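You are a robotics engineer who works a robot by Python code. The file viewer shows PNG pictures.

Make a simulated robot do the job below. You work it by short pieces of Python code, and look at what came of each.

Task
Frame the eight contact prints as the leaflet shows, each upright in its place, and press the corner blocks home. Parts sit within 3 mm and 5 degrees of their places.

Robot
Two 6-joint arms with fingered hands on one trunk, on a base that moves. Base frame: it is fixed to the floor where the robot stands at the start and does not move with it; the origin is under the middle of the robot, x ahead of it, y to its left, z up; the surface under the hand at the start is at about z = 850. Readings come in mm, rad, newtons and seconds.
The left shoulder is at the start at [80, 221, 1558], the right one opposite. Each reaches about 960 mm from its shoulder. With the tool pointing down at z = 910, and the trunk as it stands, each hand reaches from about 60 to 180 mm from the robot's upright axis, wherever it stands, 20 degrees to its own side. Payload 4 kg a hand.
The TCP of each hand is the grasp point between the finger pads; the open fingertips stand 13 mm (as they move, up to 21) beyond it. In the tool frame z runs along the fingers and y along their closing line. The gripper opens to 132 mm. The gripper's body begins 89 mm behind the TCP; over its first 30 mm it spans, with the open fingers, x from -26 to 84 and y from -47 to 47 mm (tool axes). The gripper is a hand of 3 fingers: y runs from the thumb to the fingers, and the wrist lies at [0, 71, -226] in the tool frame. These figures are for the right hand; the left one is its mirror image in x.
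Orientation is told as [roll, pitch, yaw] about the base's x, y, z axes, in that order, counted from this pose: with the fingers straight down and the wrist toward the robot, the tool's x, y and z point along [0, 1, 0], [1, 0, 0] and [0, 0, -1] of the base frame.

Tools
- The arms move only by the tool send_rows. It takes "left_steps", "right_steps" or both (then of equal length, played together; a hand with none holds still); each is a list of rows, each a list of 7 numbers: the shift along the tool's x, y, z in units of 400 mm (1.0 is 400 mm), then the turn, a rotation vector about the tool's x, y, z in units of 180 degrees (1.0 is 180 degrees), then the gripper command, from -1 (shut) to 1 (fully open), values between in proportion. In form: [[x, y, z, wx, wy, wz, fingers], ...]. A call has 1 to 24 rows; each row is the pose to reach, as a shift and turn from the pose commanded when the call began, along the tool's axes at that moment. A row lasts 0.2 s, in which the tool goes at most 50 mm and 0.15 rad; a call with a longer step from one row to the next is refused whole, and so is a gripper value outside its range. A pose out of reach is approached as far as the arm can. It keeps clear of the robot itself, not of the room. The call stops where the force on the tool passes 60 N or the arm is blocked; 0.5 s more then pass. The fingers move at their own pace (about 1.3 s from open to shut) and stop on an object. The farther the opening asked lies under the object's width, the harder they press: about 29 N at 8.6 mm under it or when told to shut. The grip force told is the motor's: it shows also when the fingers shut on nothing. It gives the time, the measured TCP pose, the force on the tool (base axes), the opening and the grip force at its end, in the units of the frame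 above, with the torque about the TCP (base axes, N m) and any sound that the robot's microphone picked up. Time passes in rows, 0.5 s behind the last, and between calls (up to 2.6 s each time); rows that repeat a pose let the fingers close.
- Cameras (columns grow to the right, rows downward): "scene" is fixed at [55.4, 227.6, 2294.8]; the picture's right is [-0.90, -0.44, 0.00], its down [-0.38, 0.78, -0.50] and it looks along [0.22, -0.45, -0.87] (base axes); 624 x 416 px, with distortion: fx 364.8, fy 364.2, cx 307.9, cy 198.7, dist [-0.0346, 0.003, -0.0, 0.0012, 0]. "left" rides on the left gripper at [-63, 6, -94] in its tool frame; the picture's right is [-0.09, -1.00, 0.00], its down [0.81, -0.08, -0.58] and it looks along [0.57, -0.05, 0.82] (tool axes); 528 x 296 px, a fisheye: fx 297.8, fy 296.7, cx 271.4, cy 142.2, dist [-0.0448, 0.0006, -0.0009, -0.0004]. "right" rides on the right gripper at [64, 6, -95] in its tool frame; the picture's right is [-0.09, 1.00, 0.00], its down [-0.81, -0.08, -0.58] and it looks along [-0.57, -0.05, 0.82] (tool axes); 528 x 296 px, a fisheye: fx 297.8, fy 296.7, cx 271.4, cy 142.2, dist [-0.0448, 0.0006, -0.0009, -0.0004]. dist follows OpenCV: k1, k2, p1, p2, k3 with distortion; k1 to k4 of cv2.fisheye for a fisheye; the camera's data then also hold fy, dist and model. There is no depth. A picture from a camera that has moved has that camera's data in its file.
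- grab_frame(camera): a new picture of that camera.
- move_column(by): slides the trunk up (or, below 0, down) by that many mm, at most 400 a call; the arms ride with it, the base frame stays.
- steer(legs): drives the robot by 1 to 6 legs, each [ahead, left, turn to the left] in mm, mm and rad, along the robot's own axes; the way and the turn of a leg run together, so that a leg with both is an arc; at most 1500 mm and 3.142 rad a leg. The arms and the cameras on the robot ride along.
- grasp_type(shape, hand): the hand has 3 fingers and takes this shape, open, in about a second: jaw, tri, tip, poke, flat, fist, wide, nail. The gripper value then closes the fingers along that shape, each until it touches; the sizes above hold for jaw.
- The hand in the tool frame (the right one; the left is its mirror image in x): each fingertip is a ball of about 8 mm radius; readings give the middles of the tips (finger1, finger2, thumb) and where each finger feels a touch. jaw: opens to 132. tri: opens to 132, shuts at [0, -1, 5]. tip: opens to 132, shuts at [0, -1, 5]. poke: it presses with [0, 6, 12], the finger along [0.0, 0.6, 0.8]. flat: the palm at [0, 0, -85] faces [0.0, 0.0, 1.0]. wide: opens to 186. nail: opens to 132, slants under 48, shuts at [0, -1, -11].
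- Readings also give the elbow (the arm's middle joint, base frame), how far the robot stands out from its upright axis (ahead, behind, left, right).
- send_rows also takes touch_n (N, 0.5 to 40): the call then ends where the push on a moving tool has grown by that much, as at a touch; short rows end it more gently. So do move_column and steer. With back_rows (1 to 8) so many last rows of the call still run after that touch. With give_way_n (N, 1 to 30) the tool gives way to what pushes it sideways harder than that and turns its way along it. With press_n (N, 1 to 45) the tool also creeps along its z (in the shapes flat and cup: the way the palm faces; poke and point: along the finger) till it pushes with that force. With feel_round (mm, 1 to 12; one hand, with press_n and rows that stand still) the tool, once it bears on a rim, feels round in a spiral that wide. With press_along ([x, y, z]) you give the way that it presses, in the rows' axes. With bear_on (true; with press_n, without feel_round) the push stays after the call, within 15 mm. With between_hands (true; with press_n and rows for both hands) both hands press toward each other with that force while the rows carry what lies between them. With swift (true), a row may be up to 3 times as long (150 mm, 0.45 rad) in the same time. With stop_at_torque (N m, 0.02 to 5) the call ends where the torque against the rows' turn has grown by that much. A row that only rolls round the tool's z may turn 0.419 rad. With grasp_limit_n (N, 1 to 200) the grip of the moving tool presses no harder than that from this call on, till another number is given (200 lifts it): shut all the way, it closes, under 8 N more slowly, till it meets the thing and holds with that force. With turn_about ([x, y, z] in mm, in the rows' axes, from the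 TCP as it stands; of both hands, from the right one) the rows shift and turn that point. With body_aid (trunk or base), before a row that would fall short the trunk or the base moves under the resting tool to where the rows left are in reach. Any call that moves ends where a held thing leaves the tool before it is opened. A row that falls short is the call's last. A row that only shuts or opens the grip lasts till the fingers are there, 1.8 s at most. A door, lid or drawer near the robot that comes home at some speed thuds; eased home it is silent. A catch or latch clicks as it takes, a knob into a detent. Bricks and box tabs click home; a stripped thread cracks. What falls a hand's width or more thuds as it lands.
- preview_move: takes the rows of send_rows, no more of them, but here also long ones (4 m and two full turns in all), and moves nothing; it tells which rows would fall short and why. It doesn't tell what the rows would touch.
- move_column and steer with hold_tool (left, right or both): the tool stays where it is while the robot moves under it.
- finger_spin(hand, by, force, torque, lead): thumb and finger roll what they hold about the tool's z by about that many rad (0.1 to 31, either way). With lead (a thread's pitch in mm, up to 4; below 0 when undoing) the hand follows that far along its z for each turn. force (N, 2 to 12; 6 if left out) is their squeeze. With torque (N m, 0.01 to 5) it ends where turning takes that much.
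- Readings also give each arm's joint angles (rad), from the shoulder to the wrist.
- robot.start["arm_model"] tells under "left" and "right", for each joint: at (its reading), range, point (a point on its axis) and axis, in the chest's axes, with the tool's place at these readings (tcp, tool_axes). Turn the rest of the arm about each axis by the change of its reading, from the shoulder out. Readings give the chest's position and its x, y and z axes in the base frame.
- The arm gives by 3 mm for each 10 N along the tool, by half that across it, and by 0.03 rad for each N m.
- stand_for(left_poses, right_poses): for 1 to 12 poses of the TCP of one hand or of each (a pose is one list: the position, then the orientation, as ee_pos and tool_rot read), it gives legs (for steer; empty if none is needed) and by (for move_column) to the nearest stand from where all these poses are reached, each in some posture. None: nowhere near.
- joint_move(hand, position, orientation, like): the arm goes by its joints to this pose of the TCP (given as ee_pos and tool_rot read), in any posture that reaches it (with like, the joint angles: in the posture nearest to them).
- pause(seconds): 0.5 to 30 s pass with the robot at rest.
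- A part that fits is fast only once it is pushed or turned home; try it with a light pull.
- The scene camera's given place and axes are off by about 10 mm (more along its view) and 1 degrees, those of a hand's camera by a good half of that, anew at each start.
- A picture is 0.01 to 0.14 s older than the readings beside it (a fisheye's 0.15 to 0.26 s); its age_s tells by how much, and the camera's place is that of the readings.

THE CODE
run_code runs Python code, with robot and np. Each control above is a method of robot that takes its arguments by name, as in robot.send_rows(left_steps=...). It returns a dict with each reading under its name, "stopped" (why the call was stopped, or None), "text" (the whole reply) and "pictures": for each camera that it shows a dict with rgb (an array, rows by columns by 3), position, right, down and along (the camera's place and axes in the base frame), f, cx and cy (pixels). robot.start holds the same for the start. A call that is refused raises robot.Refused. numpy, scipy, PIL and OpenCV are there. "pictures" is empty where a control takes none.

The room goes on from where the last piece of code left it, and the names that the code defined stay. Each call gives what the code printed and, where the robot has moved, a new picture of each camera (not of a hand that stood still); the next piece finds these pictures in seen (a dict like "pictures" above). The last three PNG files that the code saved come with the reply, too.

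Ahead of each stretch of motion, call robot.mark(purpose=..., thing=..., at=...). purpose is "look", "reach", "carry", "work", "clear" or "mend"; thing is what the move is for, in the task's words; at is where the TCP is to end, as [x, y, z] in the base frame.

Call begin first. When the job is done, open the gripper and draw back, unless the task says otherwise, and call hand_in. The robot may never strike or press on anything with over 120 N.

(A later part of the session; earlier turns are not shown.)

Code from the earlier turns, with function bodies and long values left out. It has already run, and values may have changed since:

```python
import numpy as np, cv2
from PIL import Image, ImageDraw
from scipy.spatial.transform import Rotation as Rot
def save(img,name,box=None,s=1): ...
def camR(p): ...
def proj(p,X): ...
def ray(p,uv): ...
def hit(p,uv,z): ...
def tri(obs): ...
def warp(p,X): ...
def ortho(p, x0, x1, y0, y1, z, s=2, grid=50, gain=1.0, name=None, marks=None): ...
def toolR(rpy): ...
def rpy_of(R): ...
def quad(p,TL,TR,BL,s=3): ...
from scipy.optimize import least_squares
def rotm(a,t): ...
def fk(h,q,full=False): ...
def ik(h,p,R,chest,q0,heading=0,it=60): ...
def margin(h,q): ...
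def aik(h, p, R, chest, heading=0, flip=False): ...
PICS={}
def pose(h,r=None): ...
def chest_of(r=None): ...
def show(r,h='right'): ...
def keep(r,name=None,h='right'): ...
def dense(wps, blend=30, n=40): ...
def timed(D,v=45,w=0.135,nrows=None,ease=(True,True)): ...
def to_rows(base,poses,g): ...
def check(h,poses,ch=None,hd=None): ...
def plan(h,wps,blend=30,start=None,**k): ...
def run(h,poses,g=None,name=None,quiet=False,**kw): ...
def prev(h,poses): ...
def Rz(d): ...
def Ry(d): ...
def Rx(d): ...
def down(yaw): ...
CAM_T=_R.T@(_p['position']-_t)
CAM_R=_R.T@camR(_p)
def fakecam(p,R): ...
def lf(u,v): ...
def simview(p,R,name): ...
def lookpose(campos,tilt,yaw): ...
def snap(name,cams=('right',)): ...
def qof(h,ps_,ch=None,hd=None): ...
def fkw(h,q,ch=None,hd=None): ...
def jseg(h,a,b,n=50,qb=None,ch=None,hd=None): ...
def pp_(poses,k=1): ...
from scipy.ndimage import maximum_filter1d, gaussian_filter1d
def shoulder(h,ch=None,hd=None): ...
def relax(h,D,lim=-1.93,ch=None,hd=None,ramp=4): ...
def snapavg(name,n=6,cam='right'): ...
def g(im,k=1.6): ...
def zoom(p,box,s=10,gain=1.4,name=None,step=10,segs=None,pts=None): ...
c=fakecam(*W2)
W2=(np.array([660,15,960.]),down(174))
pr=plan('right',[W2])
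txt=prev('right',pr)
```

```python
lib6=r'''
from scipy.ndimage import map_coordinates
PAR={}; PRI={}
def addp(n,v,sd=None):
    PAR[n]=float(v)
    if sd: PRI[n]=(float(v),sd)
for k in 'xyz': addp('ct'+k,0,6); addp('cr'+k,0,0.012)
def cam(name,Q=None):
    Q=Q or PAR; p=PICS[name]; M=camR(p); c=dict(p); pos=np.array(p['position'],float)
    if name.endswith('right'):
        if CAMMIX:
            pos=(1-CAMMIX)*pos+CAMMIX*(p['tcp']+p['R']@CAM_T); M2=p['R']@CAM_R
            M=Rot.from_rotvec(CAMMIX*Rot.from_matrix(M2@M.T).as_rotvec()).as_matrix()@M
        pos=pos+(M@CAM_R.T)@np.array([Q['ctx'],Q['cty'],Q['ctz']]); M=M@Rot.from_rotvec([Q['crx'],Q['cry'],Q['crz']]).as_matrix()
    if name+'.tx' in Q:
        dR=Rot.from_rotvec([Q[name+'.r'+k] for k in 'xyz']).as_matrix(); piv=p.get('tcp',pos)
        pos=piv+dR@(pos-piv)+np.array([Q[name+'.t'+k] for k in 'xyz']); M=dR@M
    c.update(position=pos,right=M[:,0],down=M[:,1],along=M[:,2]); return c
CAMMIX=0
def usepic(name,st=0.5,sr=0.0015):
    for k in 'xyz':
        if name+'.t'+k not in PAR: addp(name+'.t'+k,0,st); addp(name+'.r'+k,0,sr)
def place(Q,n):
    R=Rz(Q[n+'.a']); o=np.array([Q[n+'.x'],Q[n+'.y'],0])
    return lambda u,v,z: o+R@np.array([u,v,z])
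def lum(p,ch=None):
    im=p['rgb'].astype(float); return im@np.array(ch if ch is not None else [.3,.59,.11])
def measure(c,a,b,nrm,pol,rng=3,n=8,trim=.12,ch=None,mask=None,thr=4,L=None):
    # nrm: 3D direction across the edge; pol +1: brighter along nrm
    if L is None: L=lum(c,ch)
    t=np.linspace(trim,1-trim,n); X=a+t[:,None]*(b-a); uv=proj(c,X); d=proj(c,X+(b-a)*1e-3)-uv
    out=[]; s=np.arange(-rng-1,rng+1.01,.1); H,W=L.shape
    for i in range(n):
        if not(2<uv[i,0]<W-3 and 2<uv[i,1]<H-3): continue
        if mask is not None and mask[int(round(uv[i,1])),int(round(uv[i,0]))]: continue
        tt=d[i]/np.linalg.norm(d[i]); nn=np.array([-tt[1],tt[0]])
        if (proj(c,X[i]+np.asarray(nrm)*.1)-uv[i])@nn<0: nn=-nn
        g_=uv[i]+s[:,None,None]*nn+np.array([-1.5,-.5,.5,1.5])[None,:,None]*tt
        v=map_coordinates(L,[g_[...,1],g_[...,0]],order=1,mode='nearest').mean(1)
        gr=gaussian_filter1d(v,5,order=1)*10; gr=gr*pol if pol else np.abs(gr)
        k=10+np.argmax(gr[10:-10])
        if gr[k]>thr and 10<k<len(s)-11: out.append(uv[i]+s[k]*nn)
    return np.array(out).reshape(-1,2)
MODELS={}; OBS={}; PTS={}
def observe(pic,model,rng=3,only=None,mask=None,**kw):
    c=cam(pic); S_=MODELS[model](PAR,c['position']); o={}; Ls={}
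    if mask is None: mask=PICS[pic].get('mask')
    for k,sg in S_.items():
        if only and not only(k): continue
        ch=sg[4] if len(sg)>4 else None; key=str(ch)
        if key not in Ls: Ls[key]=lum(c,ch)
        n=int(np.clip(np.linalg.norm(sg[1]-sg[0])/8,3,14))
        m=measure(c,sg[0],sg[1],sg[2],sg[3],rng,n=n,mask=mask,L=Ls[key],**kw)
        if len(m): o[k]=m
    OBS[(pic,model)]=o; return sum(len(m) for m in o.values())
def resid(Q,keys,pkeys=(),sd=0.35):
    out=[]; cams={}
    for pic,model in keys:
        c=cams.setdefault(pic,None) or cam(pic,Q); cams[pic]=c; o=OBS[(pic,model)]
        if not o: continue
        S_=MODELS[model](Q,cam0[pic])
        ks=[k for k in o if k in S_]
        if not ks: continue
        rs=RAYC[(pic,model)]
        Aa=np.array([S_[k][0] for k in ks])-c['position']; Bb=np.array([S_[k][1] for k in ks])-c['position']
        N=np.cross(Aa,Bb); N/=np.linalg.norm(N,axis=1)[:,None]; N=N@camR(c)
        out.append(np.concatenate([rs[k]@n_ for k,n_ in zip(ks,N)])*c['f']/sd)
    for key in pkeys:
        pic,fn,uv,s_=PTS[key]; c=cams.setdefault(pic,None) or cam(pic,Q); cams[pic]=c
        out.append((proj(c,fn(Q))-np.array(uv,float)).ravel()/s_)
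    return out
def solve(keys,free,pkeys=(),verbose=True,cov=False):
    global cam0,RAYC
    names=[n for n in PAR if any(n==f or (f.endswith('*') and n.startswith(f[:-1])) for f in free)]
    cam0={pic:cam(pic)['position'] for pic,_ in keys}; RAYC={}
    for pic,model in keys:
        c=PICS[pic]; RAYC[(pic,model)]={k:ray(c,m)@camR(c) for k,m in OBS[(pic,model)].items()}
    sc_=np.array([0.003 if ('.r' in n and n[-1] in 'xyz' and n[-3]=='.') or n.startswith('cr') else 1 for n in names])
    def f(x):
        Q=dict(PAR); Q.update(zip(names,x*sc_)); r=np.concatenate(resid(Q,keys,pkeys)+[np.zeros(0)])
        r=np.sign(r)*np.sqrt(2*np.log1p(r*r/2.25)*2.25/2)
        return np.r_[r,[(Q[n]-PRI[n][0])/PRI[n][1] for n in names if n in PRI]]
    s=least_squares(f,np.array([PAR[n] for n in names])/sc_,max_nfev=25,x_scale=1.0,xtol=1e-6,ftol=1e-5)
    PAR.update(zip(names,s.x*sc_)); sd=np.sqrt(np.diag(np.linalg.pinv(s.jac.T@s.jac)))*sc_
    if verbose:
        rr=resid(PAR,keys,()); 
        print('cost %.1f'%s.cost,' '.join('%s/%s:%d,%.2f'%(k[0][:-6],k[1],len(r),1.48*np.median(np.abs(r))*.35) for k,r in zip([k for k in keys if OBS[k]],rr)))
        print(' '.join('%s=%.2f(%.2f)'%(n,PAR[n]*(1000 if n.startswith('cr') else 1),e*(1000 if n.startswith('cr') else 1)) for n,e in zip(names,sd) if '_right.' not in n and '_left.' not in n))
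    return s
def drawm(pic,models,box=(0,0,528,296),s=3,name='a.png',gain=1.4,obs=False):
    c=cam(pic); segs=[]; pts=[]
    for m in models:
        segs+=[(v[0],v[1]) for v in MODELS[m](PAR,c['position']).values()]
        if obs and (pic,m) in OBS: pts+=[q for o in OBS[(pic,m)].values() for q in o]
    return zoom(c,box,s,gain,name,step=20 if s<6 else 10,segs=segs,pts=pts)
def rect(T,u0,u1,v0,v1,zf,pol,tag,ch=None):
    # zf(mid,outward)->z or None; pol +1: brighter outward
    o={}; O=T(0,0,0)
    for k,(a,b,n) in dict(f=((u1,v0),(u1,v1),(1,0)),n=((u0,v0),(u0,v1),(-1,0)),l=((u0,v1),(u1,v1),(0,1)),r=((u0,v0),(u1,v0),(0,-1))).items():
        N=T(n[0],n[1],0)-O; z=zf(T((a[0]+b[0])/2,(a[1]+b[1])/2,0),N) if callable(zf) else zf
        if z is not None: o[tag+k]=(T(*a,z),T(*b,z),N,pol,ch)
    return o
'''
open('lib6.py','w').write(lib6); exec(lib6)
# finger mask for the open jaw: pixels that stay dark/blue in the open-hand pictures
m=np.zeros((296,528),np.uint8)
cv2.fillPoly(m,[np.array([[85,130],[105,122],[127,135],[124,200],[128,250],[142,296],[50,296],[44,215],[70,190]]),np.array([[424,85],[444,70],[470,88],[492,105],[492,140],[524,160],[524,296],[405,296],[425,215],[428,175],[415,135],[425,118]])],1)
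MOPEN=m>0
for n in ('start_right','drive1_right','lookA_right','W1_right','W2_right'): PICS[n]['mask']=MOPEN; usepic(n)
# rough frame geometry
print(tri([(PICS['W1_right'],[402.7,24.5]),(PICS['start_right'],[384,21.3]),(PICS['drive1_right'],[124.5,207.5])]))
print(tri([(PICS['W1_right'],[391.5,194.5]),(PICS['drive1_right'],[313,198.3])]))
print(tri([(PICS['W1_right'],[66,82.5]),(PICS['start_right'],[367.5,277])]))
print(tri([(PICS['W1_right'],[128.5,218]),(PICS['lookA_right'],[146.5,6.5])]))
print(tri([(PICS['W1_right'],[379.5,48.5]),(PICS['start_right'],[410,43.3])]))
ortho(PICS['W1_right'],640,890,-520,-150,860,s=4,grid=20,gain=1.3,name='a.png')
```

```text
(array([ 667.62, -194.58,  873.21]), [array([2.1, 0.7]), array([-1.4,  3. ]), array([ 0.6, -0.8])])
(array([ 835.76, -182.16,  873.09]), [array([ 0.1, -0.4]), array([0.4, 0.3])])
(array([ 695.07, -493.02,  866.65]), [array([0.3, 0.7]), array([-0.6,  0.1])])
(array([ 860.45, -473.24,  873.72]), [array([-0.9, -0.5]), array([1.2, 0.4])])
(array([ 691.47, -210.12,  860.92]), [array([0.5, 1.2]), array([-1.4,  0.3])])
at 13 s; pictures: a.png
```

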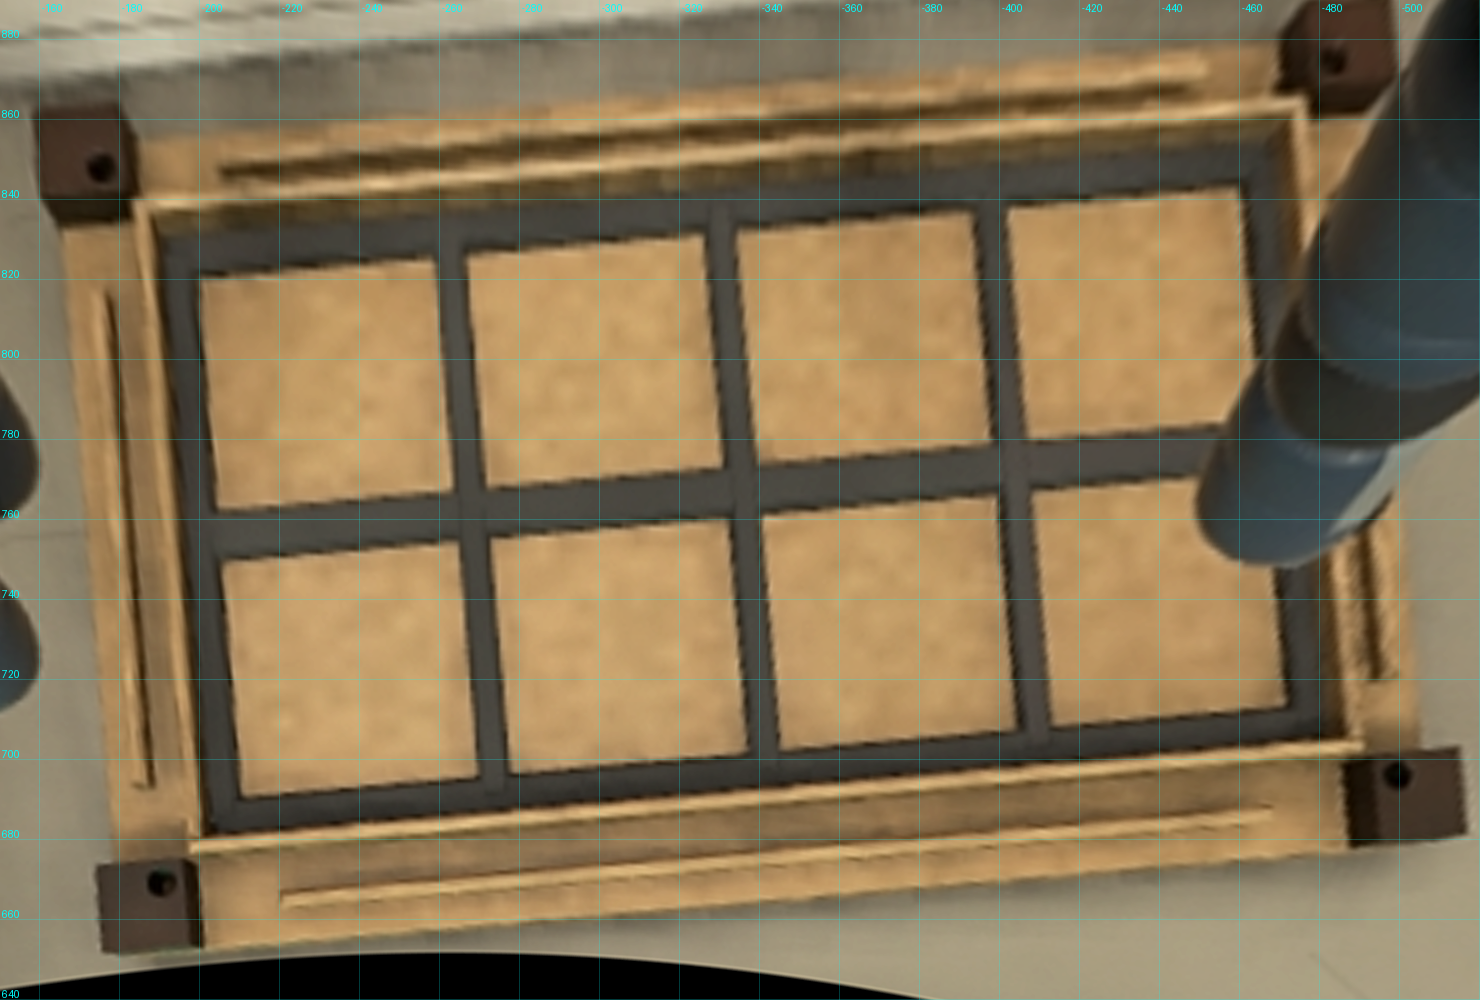

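```python
for n,v in dict(x=765.5,y=-335,a=4.9,z=861,hr=2,su=30.3,sv=30.3,pu=71.3,pv=67.4,hu=83.5,hv=147,zp=872,pi=6.5,po=17.5).items(): addp('F.'+n,v)
PRI['F.hr']=(2,1.5)
def slot_uv(Q,row,col): return ((0.5-row)*Q['F.pu'],(1.5-col)*Q['F.pv'])   # row 0 = far, col 0 = left
def m_pockets(Q,cp):
    T=place(Q,'F'); o={}
    for r_ in range(2):
        for c_ in range(4):
            u,v=slot_uv(Q,r_,c_)
            o.update(rect(T,u-Q['F.su'],u+Q['F.su'],v-Q['F.sv'],v+Q['F.sv'],lambda m,N: Q['F.z']+(Q['F.hr'] if (cp-m)@N>0 else 0),-1,'p%d%d'%(r_,c_),(1,0,0)))
    return o
def m_posts(Q,cp):
    T=place(Q,'F'); o={}
    for su in (1,-1):
        for sv in (1,-1):
            us=sorted([su*(Q['F.hu']-Q['F.pi']),su*(Q['F.hu']+Q['F.po'])]); vs=sorted([sv*(Q['F.hv']-Q['F.pi']),sv*(Q['F.hv']+Q['F.po'])])
            o.update(rect(T,*us,*vs,lambda m,N: Q['F.zp'] if (cp-m)@N<0 else None,1,'q%d%d'%(su,sv)))
    return o
MODELS['pock']=m_pockets; MODELS['post']=m_posts
def holefn(su,sv): return lambda Q: place(Q,'F')(su*Q['F.hu'],sv*Q['F.hv'],Q['F.zp'])
def blob(pic,uv,r=6):
    L=lum(PICS[pic]); x,y=int(round(uv[0])),int(round(uv[1])); yy,xx=np.mgrid[y-r:y+r+1,x-r:x+r+1]
    sub=L[max(y-r,0):y+r+1,x-r:x+r+1]; yy=yy[-sub.shape[0]:]; xx=xx[-sub.shape[0]:]
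    d=np.hypot(xx-uv[0],yy-uv[1]); ring=np.median(sub[(d>r-1.5)&(d<=r)]); lo=np.percentile(sub[d<2.5],30)
    w=np.clip((ring*0.8+lo*0.2-sub)/((ring-lo)*0.45),0,1)*(d<r-.5); return np.array([(w*xx).sum(),(w*yy).sum()])/w.sum()
for pic,su,sv,uv,r_ in [('W1_right',-1,1,[402.7,24.5],6),('start_right',-1,1,[384,21.3],7),('drive1_right',-1,1,[124.5,207.5],4),('W1_right',1,1,[391.5,194.5],5),('drive1_right',1,1,[313,198.3],5),('W1_right',-1,-1,[66,82.5],5),('W1_right',1,-1,[128.5,218],4),('lookA_right',1,-1,[146.5,6.5],5)]:
    b=blob(pic,uv,r_); print(pic,uv,b); PTS[(pic,'hole',su,sv)]=(pic,holefn(su,sv),b,0.5)
# prints
PN=dict(B4=(664,305),T1=(670.5,226),B2=(679,142),T3=(689,61),T4=(585,296),B3=(591,213),T2=(600,133),B1=(610,52))
for k,(x,y) in PN.items(): addp(k+'.x',x); addp(k+'.y',y); addp(k+'.a',6.5)
addp('P.s',28.5); addp('P.z',868); addp('P.t',5,2)
def m_prints(Q,cp):
    o={}; s=Q['P.s']
    for k in PN: o.update(rect(place(Q,k),-s,s,-s,s,lambda m,N: Q['P.z'] if (cp-m)@N<0 else None,-1,k,(0,0,1)))
    return o
MODELS['prints']=m_prints
FP=['start_right','drive1_right','W1_right']
pk=list(PTS)
solve([],['F.x','F.y','F.a','F.hu','F.hv','F.zp','ct*','cr*'],pk)
PAR['F.z']=PAR['F.zp']-11
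for rng in (4,2.5,1.5):
    print([observe(p_,'pock',rng) for p_ in FP],[observe(p_,'post',rng) for p_ in FP])
    solve([(p_,m_) for p_ in FP for m_ in ('pock','post')],['F.*','ct*','cr*']+[p_+'.*' for p_ in FP],pk)
drawm('W1_right',['pock','post'],name='a.png'); drawm('start_right',['pock','post'],(300,0,528,296),4,name='b.png'); drawm('W2_right',['prints'],(180,40,420,296),5,name='c.png')
```

```text
W1_right [402.7, 24.5] [402.91  24.66]
start_right [384, 21.3] [383.93  21.59]
drive1_right [124.5, 207.5] [124.62 207.78]
W1_right [391.5, 194.5] [391.57 193.97]
drive1_right [313, 198.3] [312.88 198.34]
W1_right [66, 82.5] [66.19 82.45]
W1_right [128.5, 218] [128.87 217.4 ]
lookA_right [146.5, 6.5] [146.73   5.77]
cost 1.8 
ctx=-0.91(0.95) crx=-6.96(4.97) cty=3.08(1.09) cry=-3.85(3.74) ctz=0.12(1.41) crz=7.31(2.19) F.x=764.69(0.44) F.y=-331.96(0.52) F.a=4.46(0.12) F.hu=83.69(0.22) F.hv=144.17(0.43) F.zp=876.29(1.39)
[76, 146, 201] [9, 7, 20]
cost 123.9 start/pock:76,0.11 start/post:9,0.09 drive1/pock:146,0.17 drive1/post:7,0.29 W1/pock:201,0.14 W1/post:20,0.17
ctx=-1.69(0.59) crx=-3.16(1.10) cty=2.70(0.57) cry=-2.86(1.65) ctz=-0.05(1.57) crz=7.47(2.00) F.x=765.05(0.53) F.y=-332.51(0.52) F.a=4.49(0.13) F.z=866.26(1.82) F.hr=1.93(0.12) F.su=28.85(0.09) F.sv=28.86(0.09) F.pu=69.34(0.20) F.pv=65.58(0.19) F.hu=83.79(0.26) F.hv=144.33(0.43) F.zp=875.24(1.78) F.pi=5.42(0.17) F.po=15.32(0.21)
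[92, 133, 214] [10, 7, 20]
cost 42.0 start/pock:92,0.11 start/post:10,0.21 drive1/pock:133,0.16 drive1/post:7,0.17 W1/pock:214,0.15 W1/post:20,0.09
ctx=-1.53(0.58) crx=-3.62(1.07) cty=2.57(0.56) cry=-2.70(1.62) ctz=-0.54(1.56) crz=8.46(1.95) F.x=764.84(0.52) F.y=-332.50(0.51) F.a=4.43(0.13) F.z=866.98(1.80) F.hr=1.98(0.12) F.su=28.83(0.09) F.sv=28.81(0.09) F.pu=69.28(0.19) F.pv=65.45(0.18) F.hu=83.72(0.26) F.hv=144.25(0.42) F.zp=875.77(1.76) F.pi=5.51(0.17) F.po=15.36(0.21)
[92, 143, 214] [10, 7, 20]
cost 46.4 start/pock:92,0.14 start/post:10,0.17 drive1/pock:143,0.15 drive1/post:7,0.14 W1/pock:214,0.15 W1/post:20,0.12
ctx=-1.40(0.58) crx=-4.09(1.07) cty=2.59(0.56) cry=-2.85(1.61) ctz=-0.90(1.55) crz=9.39(1.91) F.x=764.65(0.52) F.y=-332.41(0.51) F.a=4.37(0.12) F.z=867.61(1.78) F.hr=2.05(0.12) F.su=28.83(0.09) F.sv=28.78(0.09) F.pu=69.21(0.19) F.pv=65.36(0.18) F.hu=83.66(0.26) F.hv=144.12(0.42) F.zp=876.27(1.74) F.pi=5.54(0.17) F.po=15.39(0.21)
at 13 s; pictures: a.png, b.png, c.png
```

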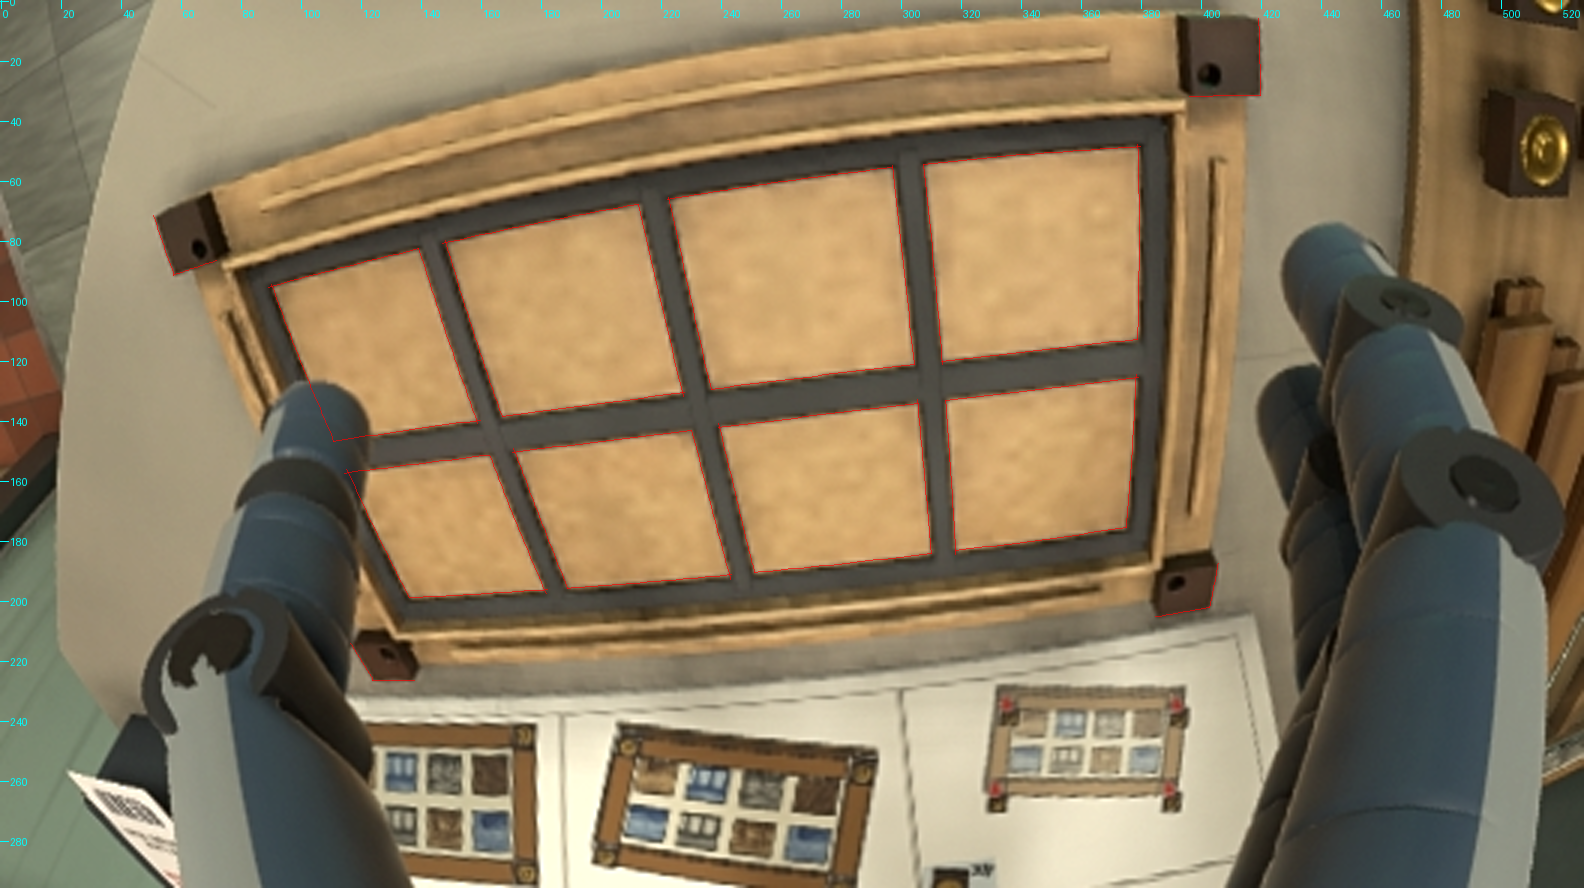

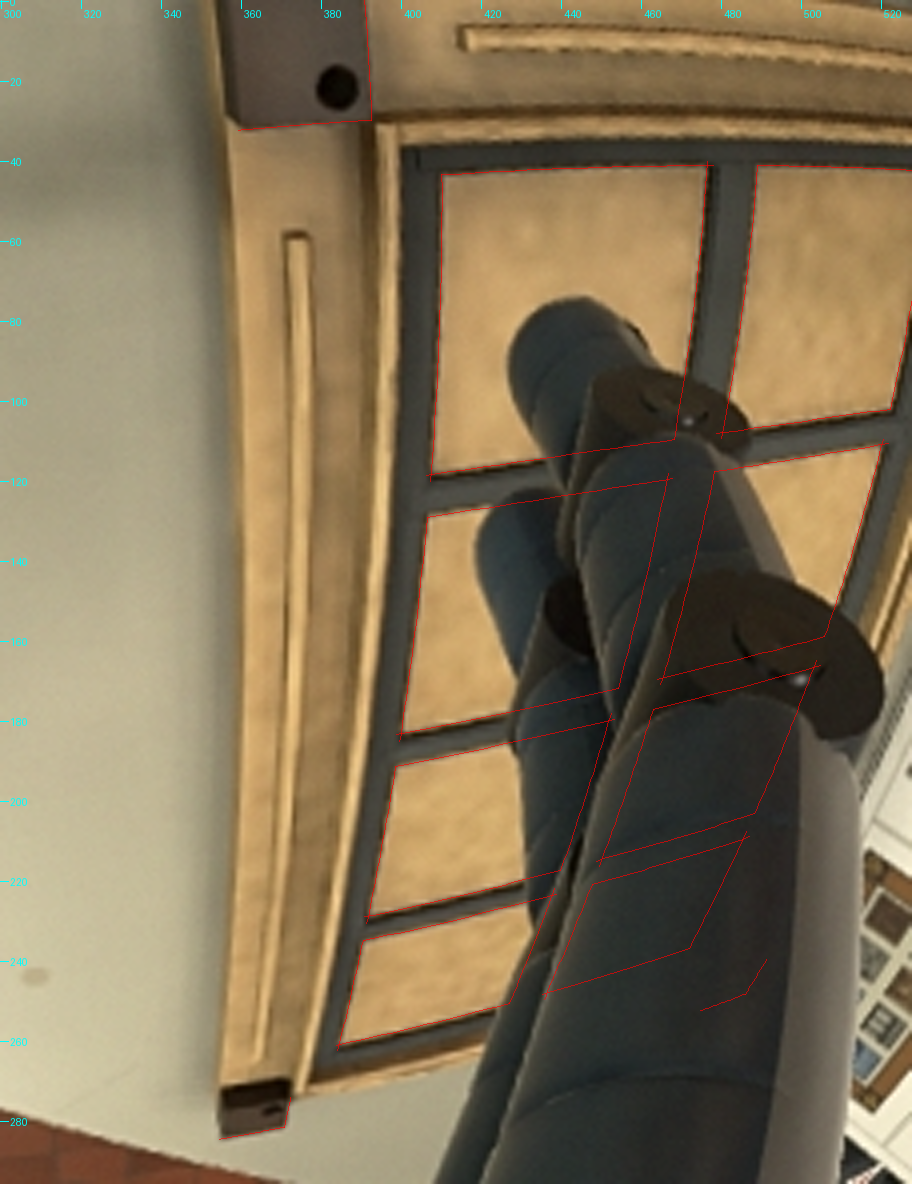

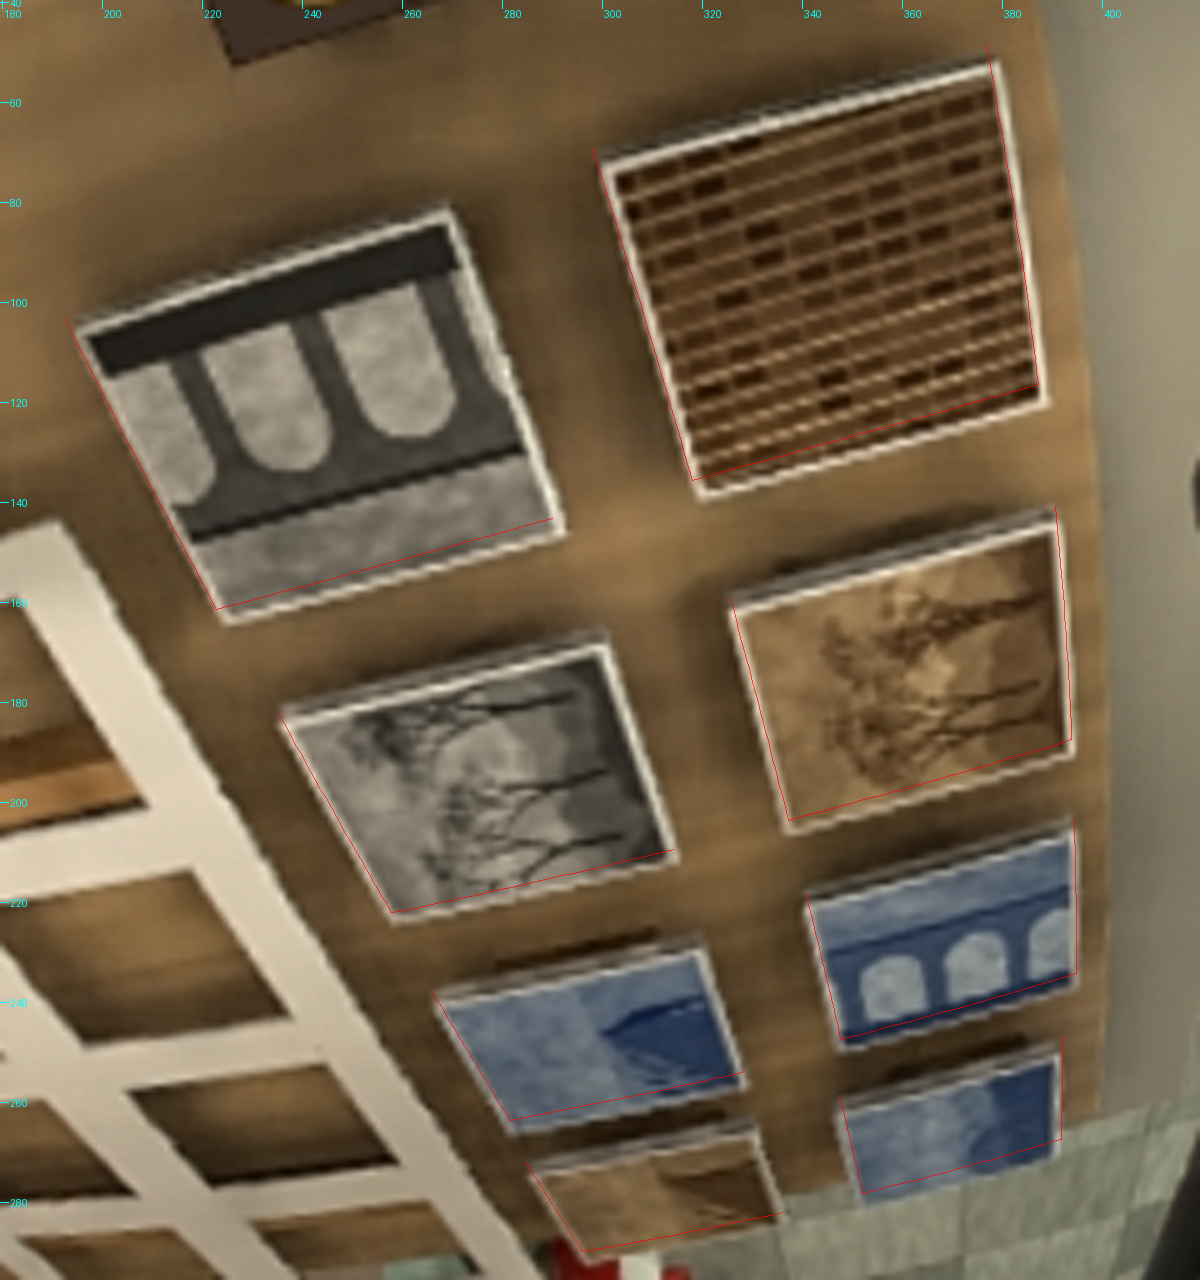

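```python
def gw(w): return w/66.-1
H=(np.array([686,60,918.]),down(186))
pr=plan('right',[H],v=30,w=0.1,nrows=5); print(check('right',pr)); txt=prev('right',pr); print(txt)
if txt.startswith('every'):
    r=run('right',pr,g=gw(64)); print(r['right_fingertips']); p=snapavg('H1',4); save(g(p['rgb'],1.3),'a.png',None,3)
```

```text
(array([0.39, 0.36, 0.33, 0.3 , 0.29]), np.float64(0.06931123759724223))
every row is in reach
right fingertips at the last pose, as now bent (base frame): [[615.0, 42.0, 910.0], [612.0, 66.0, 910.0], [762.0, 69.0, 912.0]]
t 14.1 stop: None | pos [684.1, 61.7, 918.0] rpy [   0.     0.1 -174.1] F [0.1, -0.1, -0.6] T [-0.03, 0.02, 0.01] w 50.7 gf 0.0
    right joints allow a turn about the tool's z of: [1.92, -0.175]
[[11.9, 34.0, 3.7], [-12.1, 33.7, 3.3], [0.8, -31.3, 2.7]]
at 14 s; pictures: scene, right, a.png
```

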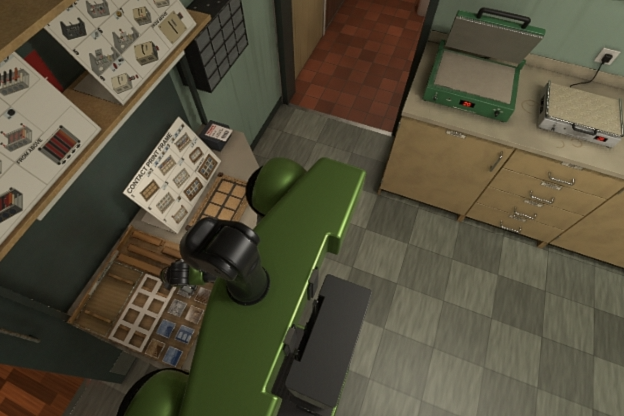

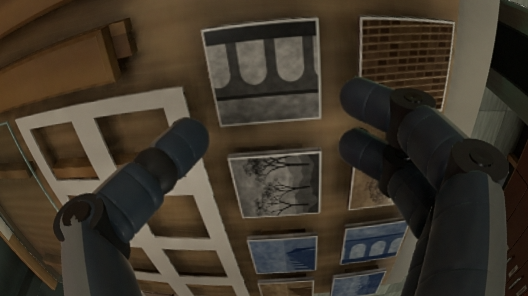

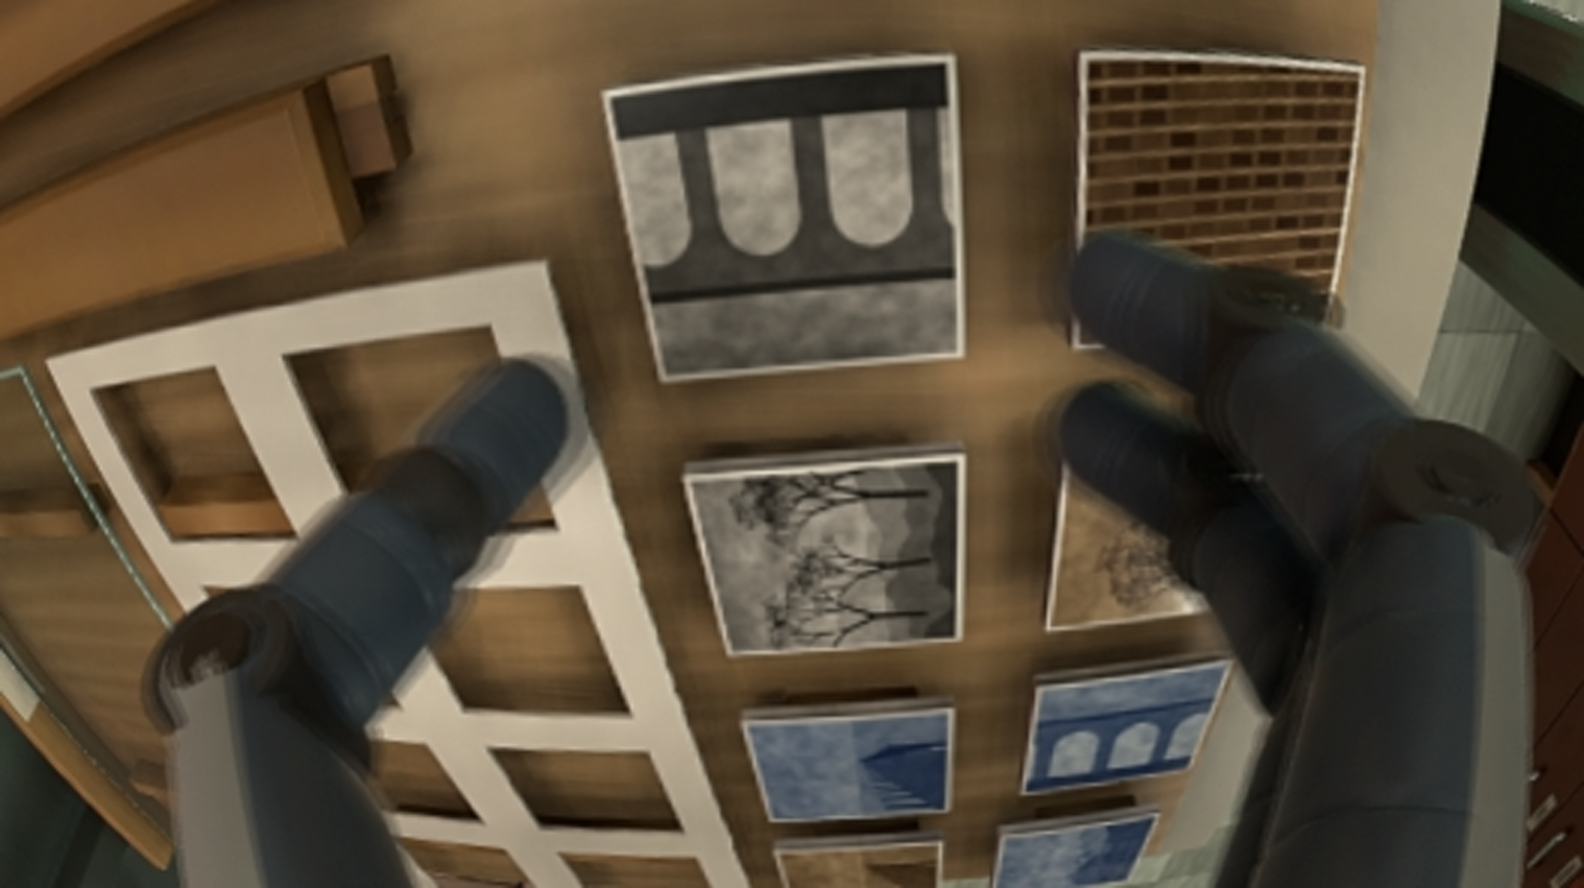

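```python
r=keep(robot.pause(seconds=0.5)); show(r); print(r['right_fingertips'])
p=snapavg('H1',4); print(p['R'].T@(p['position']-p['tcp'])); p['tips']=np.array(r['right_fingertips'])
def tipmask(p):
    m=np.zeros((296,528),np.uint8); c=fakecam(np.zeros(3),np.eye(3)); c=dict(c); 
    for t,kn in zip(p['tips'],([12,80,-40],[-12,80,-40],[0,-80,-40])):
        kn=np.array(kn,float)
        for a,b,r0,r1 in ((t,kn,10.5,15),(kn,kn*[1,.5,0]+[0,0,-100],15,16)):
            for s in np.linspace(0,1,14):
                X=a+(b-a)*s+[1.4,-2.6,0]; uv=proj(c,X); rad=(r0+(r1-r0)*s)/np.linalg.norm(X-c['position'])*298*1.1
                if uv[0]>-1000: cv2.circle(m,(int(uv[0]),int(uv[1])),int(rad)+2,1,-1)
    return m>0
p['mask']=tipmask(p); usepic('H1_right')
im=g(p['rgb'],1.4).copy(); im[p['mask']]=im[p['mask']]//2+np.array([60,0,0],np.uint8); save(im,'a.png',None,2)
PAR['P.z']=873; PAR['P.s']=27.5
for k in PN:
    uv=proj(cam('W2_right'),[PAR[k+'.x'],PAR[k+'.y'],868])+[1,2]; X=hit(cam('W2_right'),uv,873); PAR[k+'.x'],PAR[k+'.y']=X[:2]
drawm('H1_right',['prints'],(180,0,470,296),4,name='b.png')
```

```text
t 14.9 stop: None | pos [684.3, 61.5, 918.1] rpy [  -0.1    0.1 -174.1] F [-0.8, 0.0, 0.4] T [-0.01, -0.01, 0.03] w 63.3 gf 0.0
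[[11.9, 38.5, 4.2], [-12.1, 38.8, 4.4], [-0.1, -40.9, 4.4]]
[ 63.85   4.66 -94.24]
at 15 s; pictures: scene, right, a.png, b.png
```

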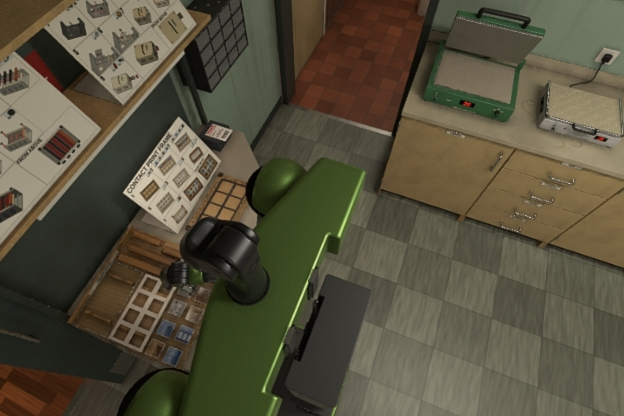

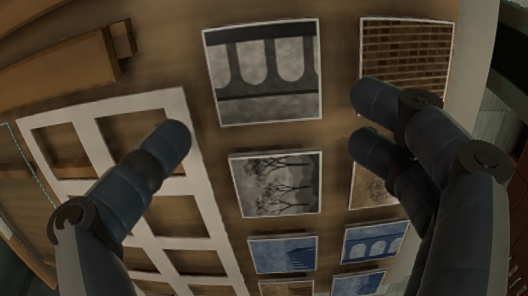

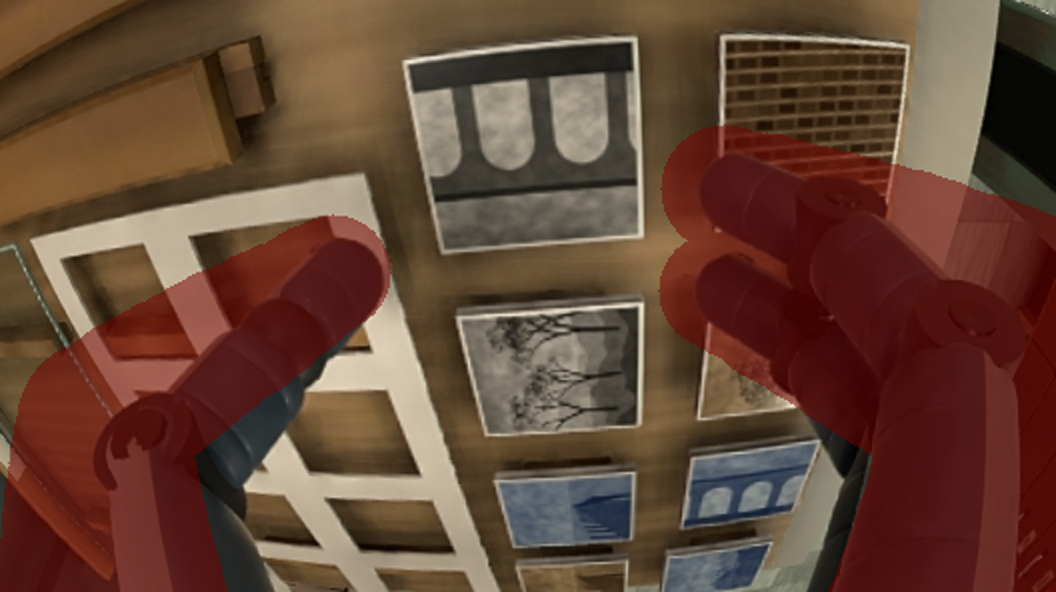

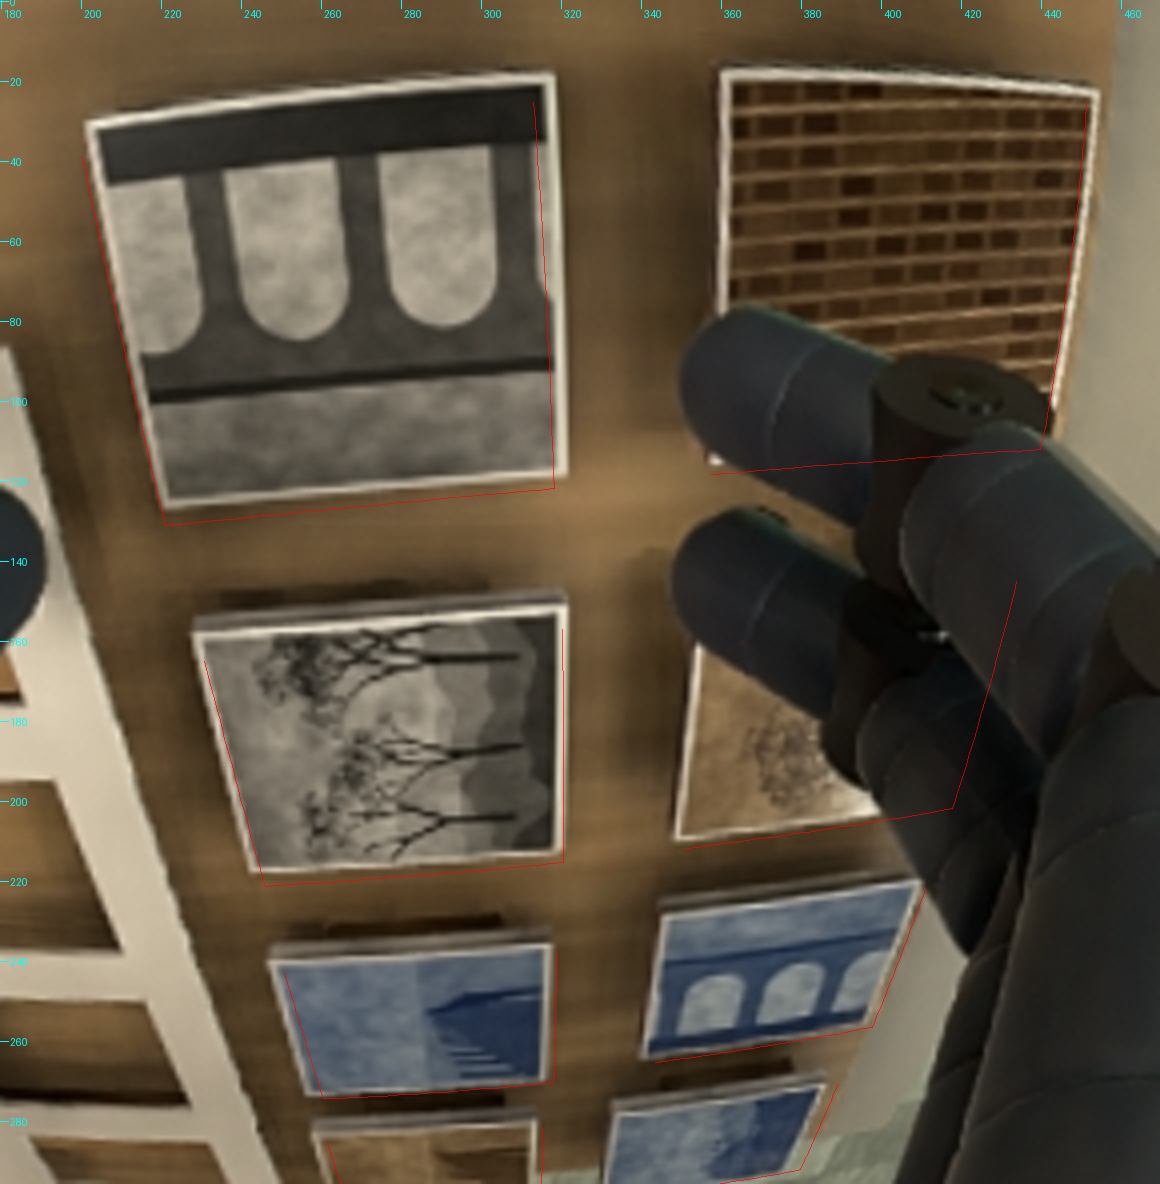

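```python
lib7=r'''
def measure(c,a,b,nrm,pol,rng=3,n=8,trim=.12,ch=None,mask=None,thr=4,L=None):
    if L is None: L=lum(c,ch)
    t=np.linspace(trim,1-trim,n); X=a+t[:,None]*(b-a); uv=proj(c,X); d=proj(c,X+(b-a)*1e-3)-uv
    out=[]; s=np.arange(-rng-3,rng+3.01,.1); H,W=L.shape
    for i in range(n):
        if not(2<uv[i,0]<W-3 and 2<uv[i,1]<H-3): continue
        if mask is not None and mask[int(round(uv[i,1])),int(round(uv[i,0]))]: continue
        tt=d[i]/np.linalg.norm(d[i]); nn=np.array([-tt[1],tt[0]])
        if (proj(c,X[i]+np.asarray(nrm)*.1)-uv[i])@nn<0: nn=-nn
        g_=uv[i]+s[:,None,None]*nn+np.array([-1.5,-.5,.5,1.5])[None,:,None]*tt
        v=map_coordinates(L,[g_[...,1],g_[...,0]],order=1,mode='nearest').mean(1)
        if abs(pol)==2: gr=-gaussian_filter1d(v-v.mean(),8,order=2)*100*np.sign(pol)
        else:
            gr=gaussian_filter1d(v,5,order=1)*10; gr=gr*pol if pol else np.abs(gr)
        k=30+np.argmax(gr[30:-30])
        if gr[k]>thr and 30<k<len(s)-31: out.append(uv[i]+s[k]*nn)
    return np.array(out).reshape(-1,2)
def one_print(Q,cp,T,z,tag,bottom=False):
    o={}; s=Q['P.s']; sr=Q['P.sr']
    o.update(rect(T,-s,s,-s,s,lambda m,N: z if (cp-m)@N<0 else None,-1,tag+'o',(0,0,1)))
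    o.update(rect(T,-sr,sr,-sr,sr,z,2,tag+'r',(.3,.3,.4)))
    return o
def m_prints(Q,cp):
    o={}
    for k in PN: o.update(one_print(Q,cp,place(Q,k),Q['P.z'],k))
    return o
MODELS['prints']=m_prints
'''
open('lib7.py','w').write(lib7); exec(lib7)
addp('P.sr',26.8)
def tipmask(p):
    m=np.zeros((296,528),np.uint8); c=dict(fakecam(np.zeros(3),np.eye(3)))
    for t,kn in zip(p['tips'],([12,66,-52],[-12,66,-52],[0,-70,-52])):
        kn=np.array(kn,float)
        for a,b,r0,r1 in ((t,kn,9.5,14),(kn,kn*[1,.5,0]+[0,0,-100],14,16)):
            for s in np.linspace(0,1,20):
                X=a+(b-a)*s; uv=proj(c,X); rad=(r0+(r1-r0)*s)/np.linalg.norm(X-c['position'])*298*1.1
                if uv[0]>-1000: cv2.circle(m,(int(uv[0]),int(uv[1])),int(rad)+2,1,-1)
    return m>0
PICS['H1_right']['mask']=tipmask(PICS['H1_right'])
for k,uvs in dict(T3=[[201.5,30.5],[318,18.5],[321.5,118],[221,127]],B2=[[228,158],[321.5,151],[320,213],[243,218]]).items():
    print(k,hit(cam('H1_right'),np.array(uvs),873).round(1).tolist())
print(tri([(cam('H1_right'),[201.5,30.5]),(cam('W2_right'),[194.5,106.5])]),tri([(cam('H1_right'),[321.5,118]),(cam('W2_right'),[292.7,146.5])]))
PP=['W2_right','H1_right']
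for k in PN: PAR[k+'.y']-=2; PAR[k+'.x']-=1
for rng in (5,3,1.5):
    print([observe(p_,'prints',rng) for p_ in PP])
    solve([(p_,'prints') for p_ in PP],['P.s','P.sr','P.z']+[k+'.*' for k in PN]+[p_+'.*' for p_ in PP])
c=cam('H1_right'); p=PICS['H1_right']; segs=[(v[0],v[1]) for v in m_prints(PAR,c['position']).values()]
for t in p['tips']:
    X=p['tcp']+p['R']@t; d=X-c['position']; d/=np.linalg.norm(d); e1=np.cross(d,[1,0,0]); e1/=np.linalg.norm(e1); e2=np.cross(d,e1)
    cs_=[X+8*(np.cos(a)*e1+np.sin(a)*e2) for a in np.linspace(0,2*np.pi,25)]; segs+=[(a,b,(0,255,0,255)) for a,b in zip(cs_[:-1],cs_[1:])]
zoom(c,(120,0,470,230),4,1.7,'a.png',20,segs)
```

```text
T3 [[717.1, 31.5, 873.0], [661.2, 26.0, 873.0], [655.5, 81.7, 873.0], [711.6, 87.6, 873.0]]
B2 [[709.4, 110.0, 873.0], [653.3, 104.6, 873.0], [647.9, 161.3, 873.0], [703.9, 166.4, 873.0]]
(array([711.86,  27.82, 891.  ]), [array([2.1, 1.1]), array([-1.5, -0.4])]) (array([655.98,  79.53, 879.37]), [array([1.1, 2.7]), array([-1.2, -1.8])])
[299, 207]
cost 163.2 W2/prints:299,0.16 H1/prints:207,0.19
B4.x=665.04(0.46) B4.y=288.07(3.12) B4.a=6.12(0.40) T1.x=671.15(0.41) T1.y=212.89(2.38) T1.a=5.79(0.25) B2.x=678.21(0.40) B2.y=131.33(1.58) B2.a=5.82(0.16) T3.x=686.07(0.42) T3.y=55.40(0.86) T3.a=5.97(0.13) T4.x=591.62(0.86) T4.y=282.33(3.07) T4.a=6.15(0.34) B3.x=596.33(0.79) B3.y=199.97(2.25) B3.a=5.74(0.27) T2.x=604.20(0.71) T2.y=123.74(1.51) T2.a=5.78(0.23) B1.x=612.16(0.63) B1.y=47.81(0.80) B1.a=5.90(0.16) P.s=27.51(0.27) P.z=879.12(1.57) P.sr=26.64(0.26)
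[306, 228]
cost 96.5 W2/prints:306,0.15 H1/prints:228,0.17
B4.x=665.08(0.45) B4.y=288.13(3.12) B4.a=6.13(0.36) T1.x=671.17(0.41) T1.y=213.06(2.37) T1.a=5.83(0.21) B2.x=678.23(0.39) B2.y=131.43(1.58) B2.a=5.80(0.15) T3.x=686.07(0.42) T3.y=55.44(0.86) T3.a=5.94(0.13) T4.x=591.62(0.86) T4.y=282.18(3.06) T4.a=6.29(0.30) B3.x=596.29(0.79) B3.y=200.12(2.25) B3.a=5.86(0.24) T2.x=604.21(0.71) T2.y=123.82(1.51) T2.a=5.87(0.22) B1.x=612.17(0.63) B1.y=47.87(0.80) B1.a=5.88(0.15) P.s=27.53(0.27) P.z=879.05(1.57) P.sr=26.66(0.26)
[308, 229]
cost 99.7 W2/prints:308,0.15 H1/prints:229,0.16
B4.x=665.07(0.45) B4.y=288.23(3.12) B4.a=6.13(0.36) T1.x=671.17(0.41) T1.y=213.16(2.38) T1.a=5.83(0.21) B2.x=678.24(0.40) B2.y=131.49(1.58) B2.a=5.80(0.15) T3.x=686.08(0.42) T3.y=55.48(0.86) T3.a=5.94(0.13) T4.x=591.59(0.86) T4.y=282.31(3.07) T4.a=6.31(0.30) B3.x=596.25(0.79) B3.y=200.24(2.25) B3.a=5.92(0.23) T2.x=604.17(0.71) T2.y=123.89(1.51) T2.a=5.92(0.22) B1.x=612.14(0.63) B1.y=47.90(0.80) B1.a=5.88(0.15) P.s=27.55(0.27) P.z=878.96(1.57) P.sr=26.67(0.26)
at 15 s; pictures: a.png
```

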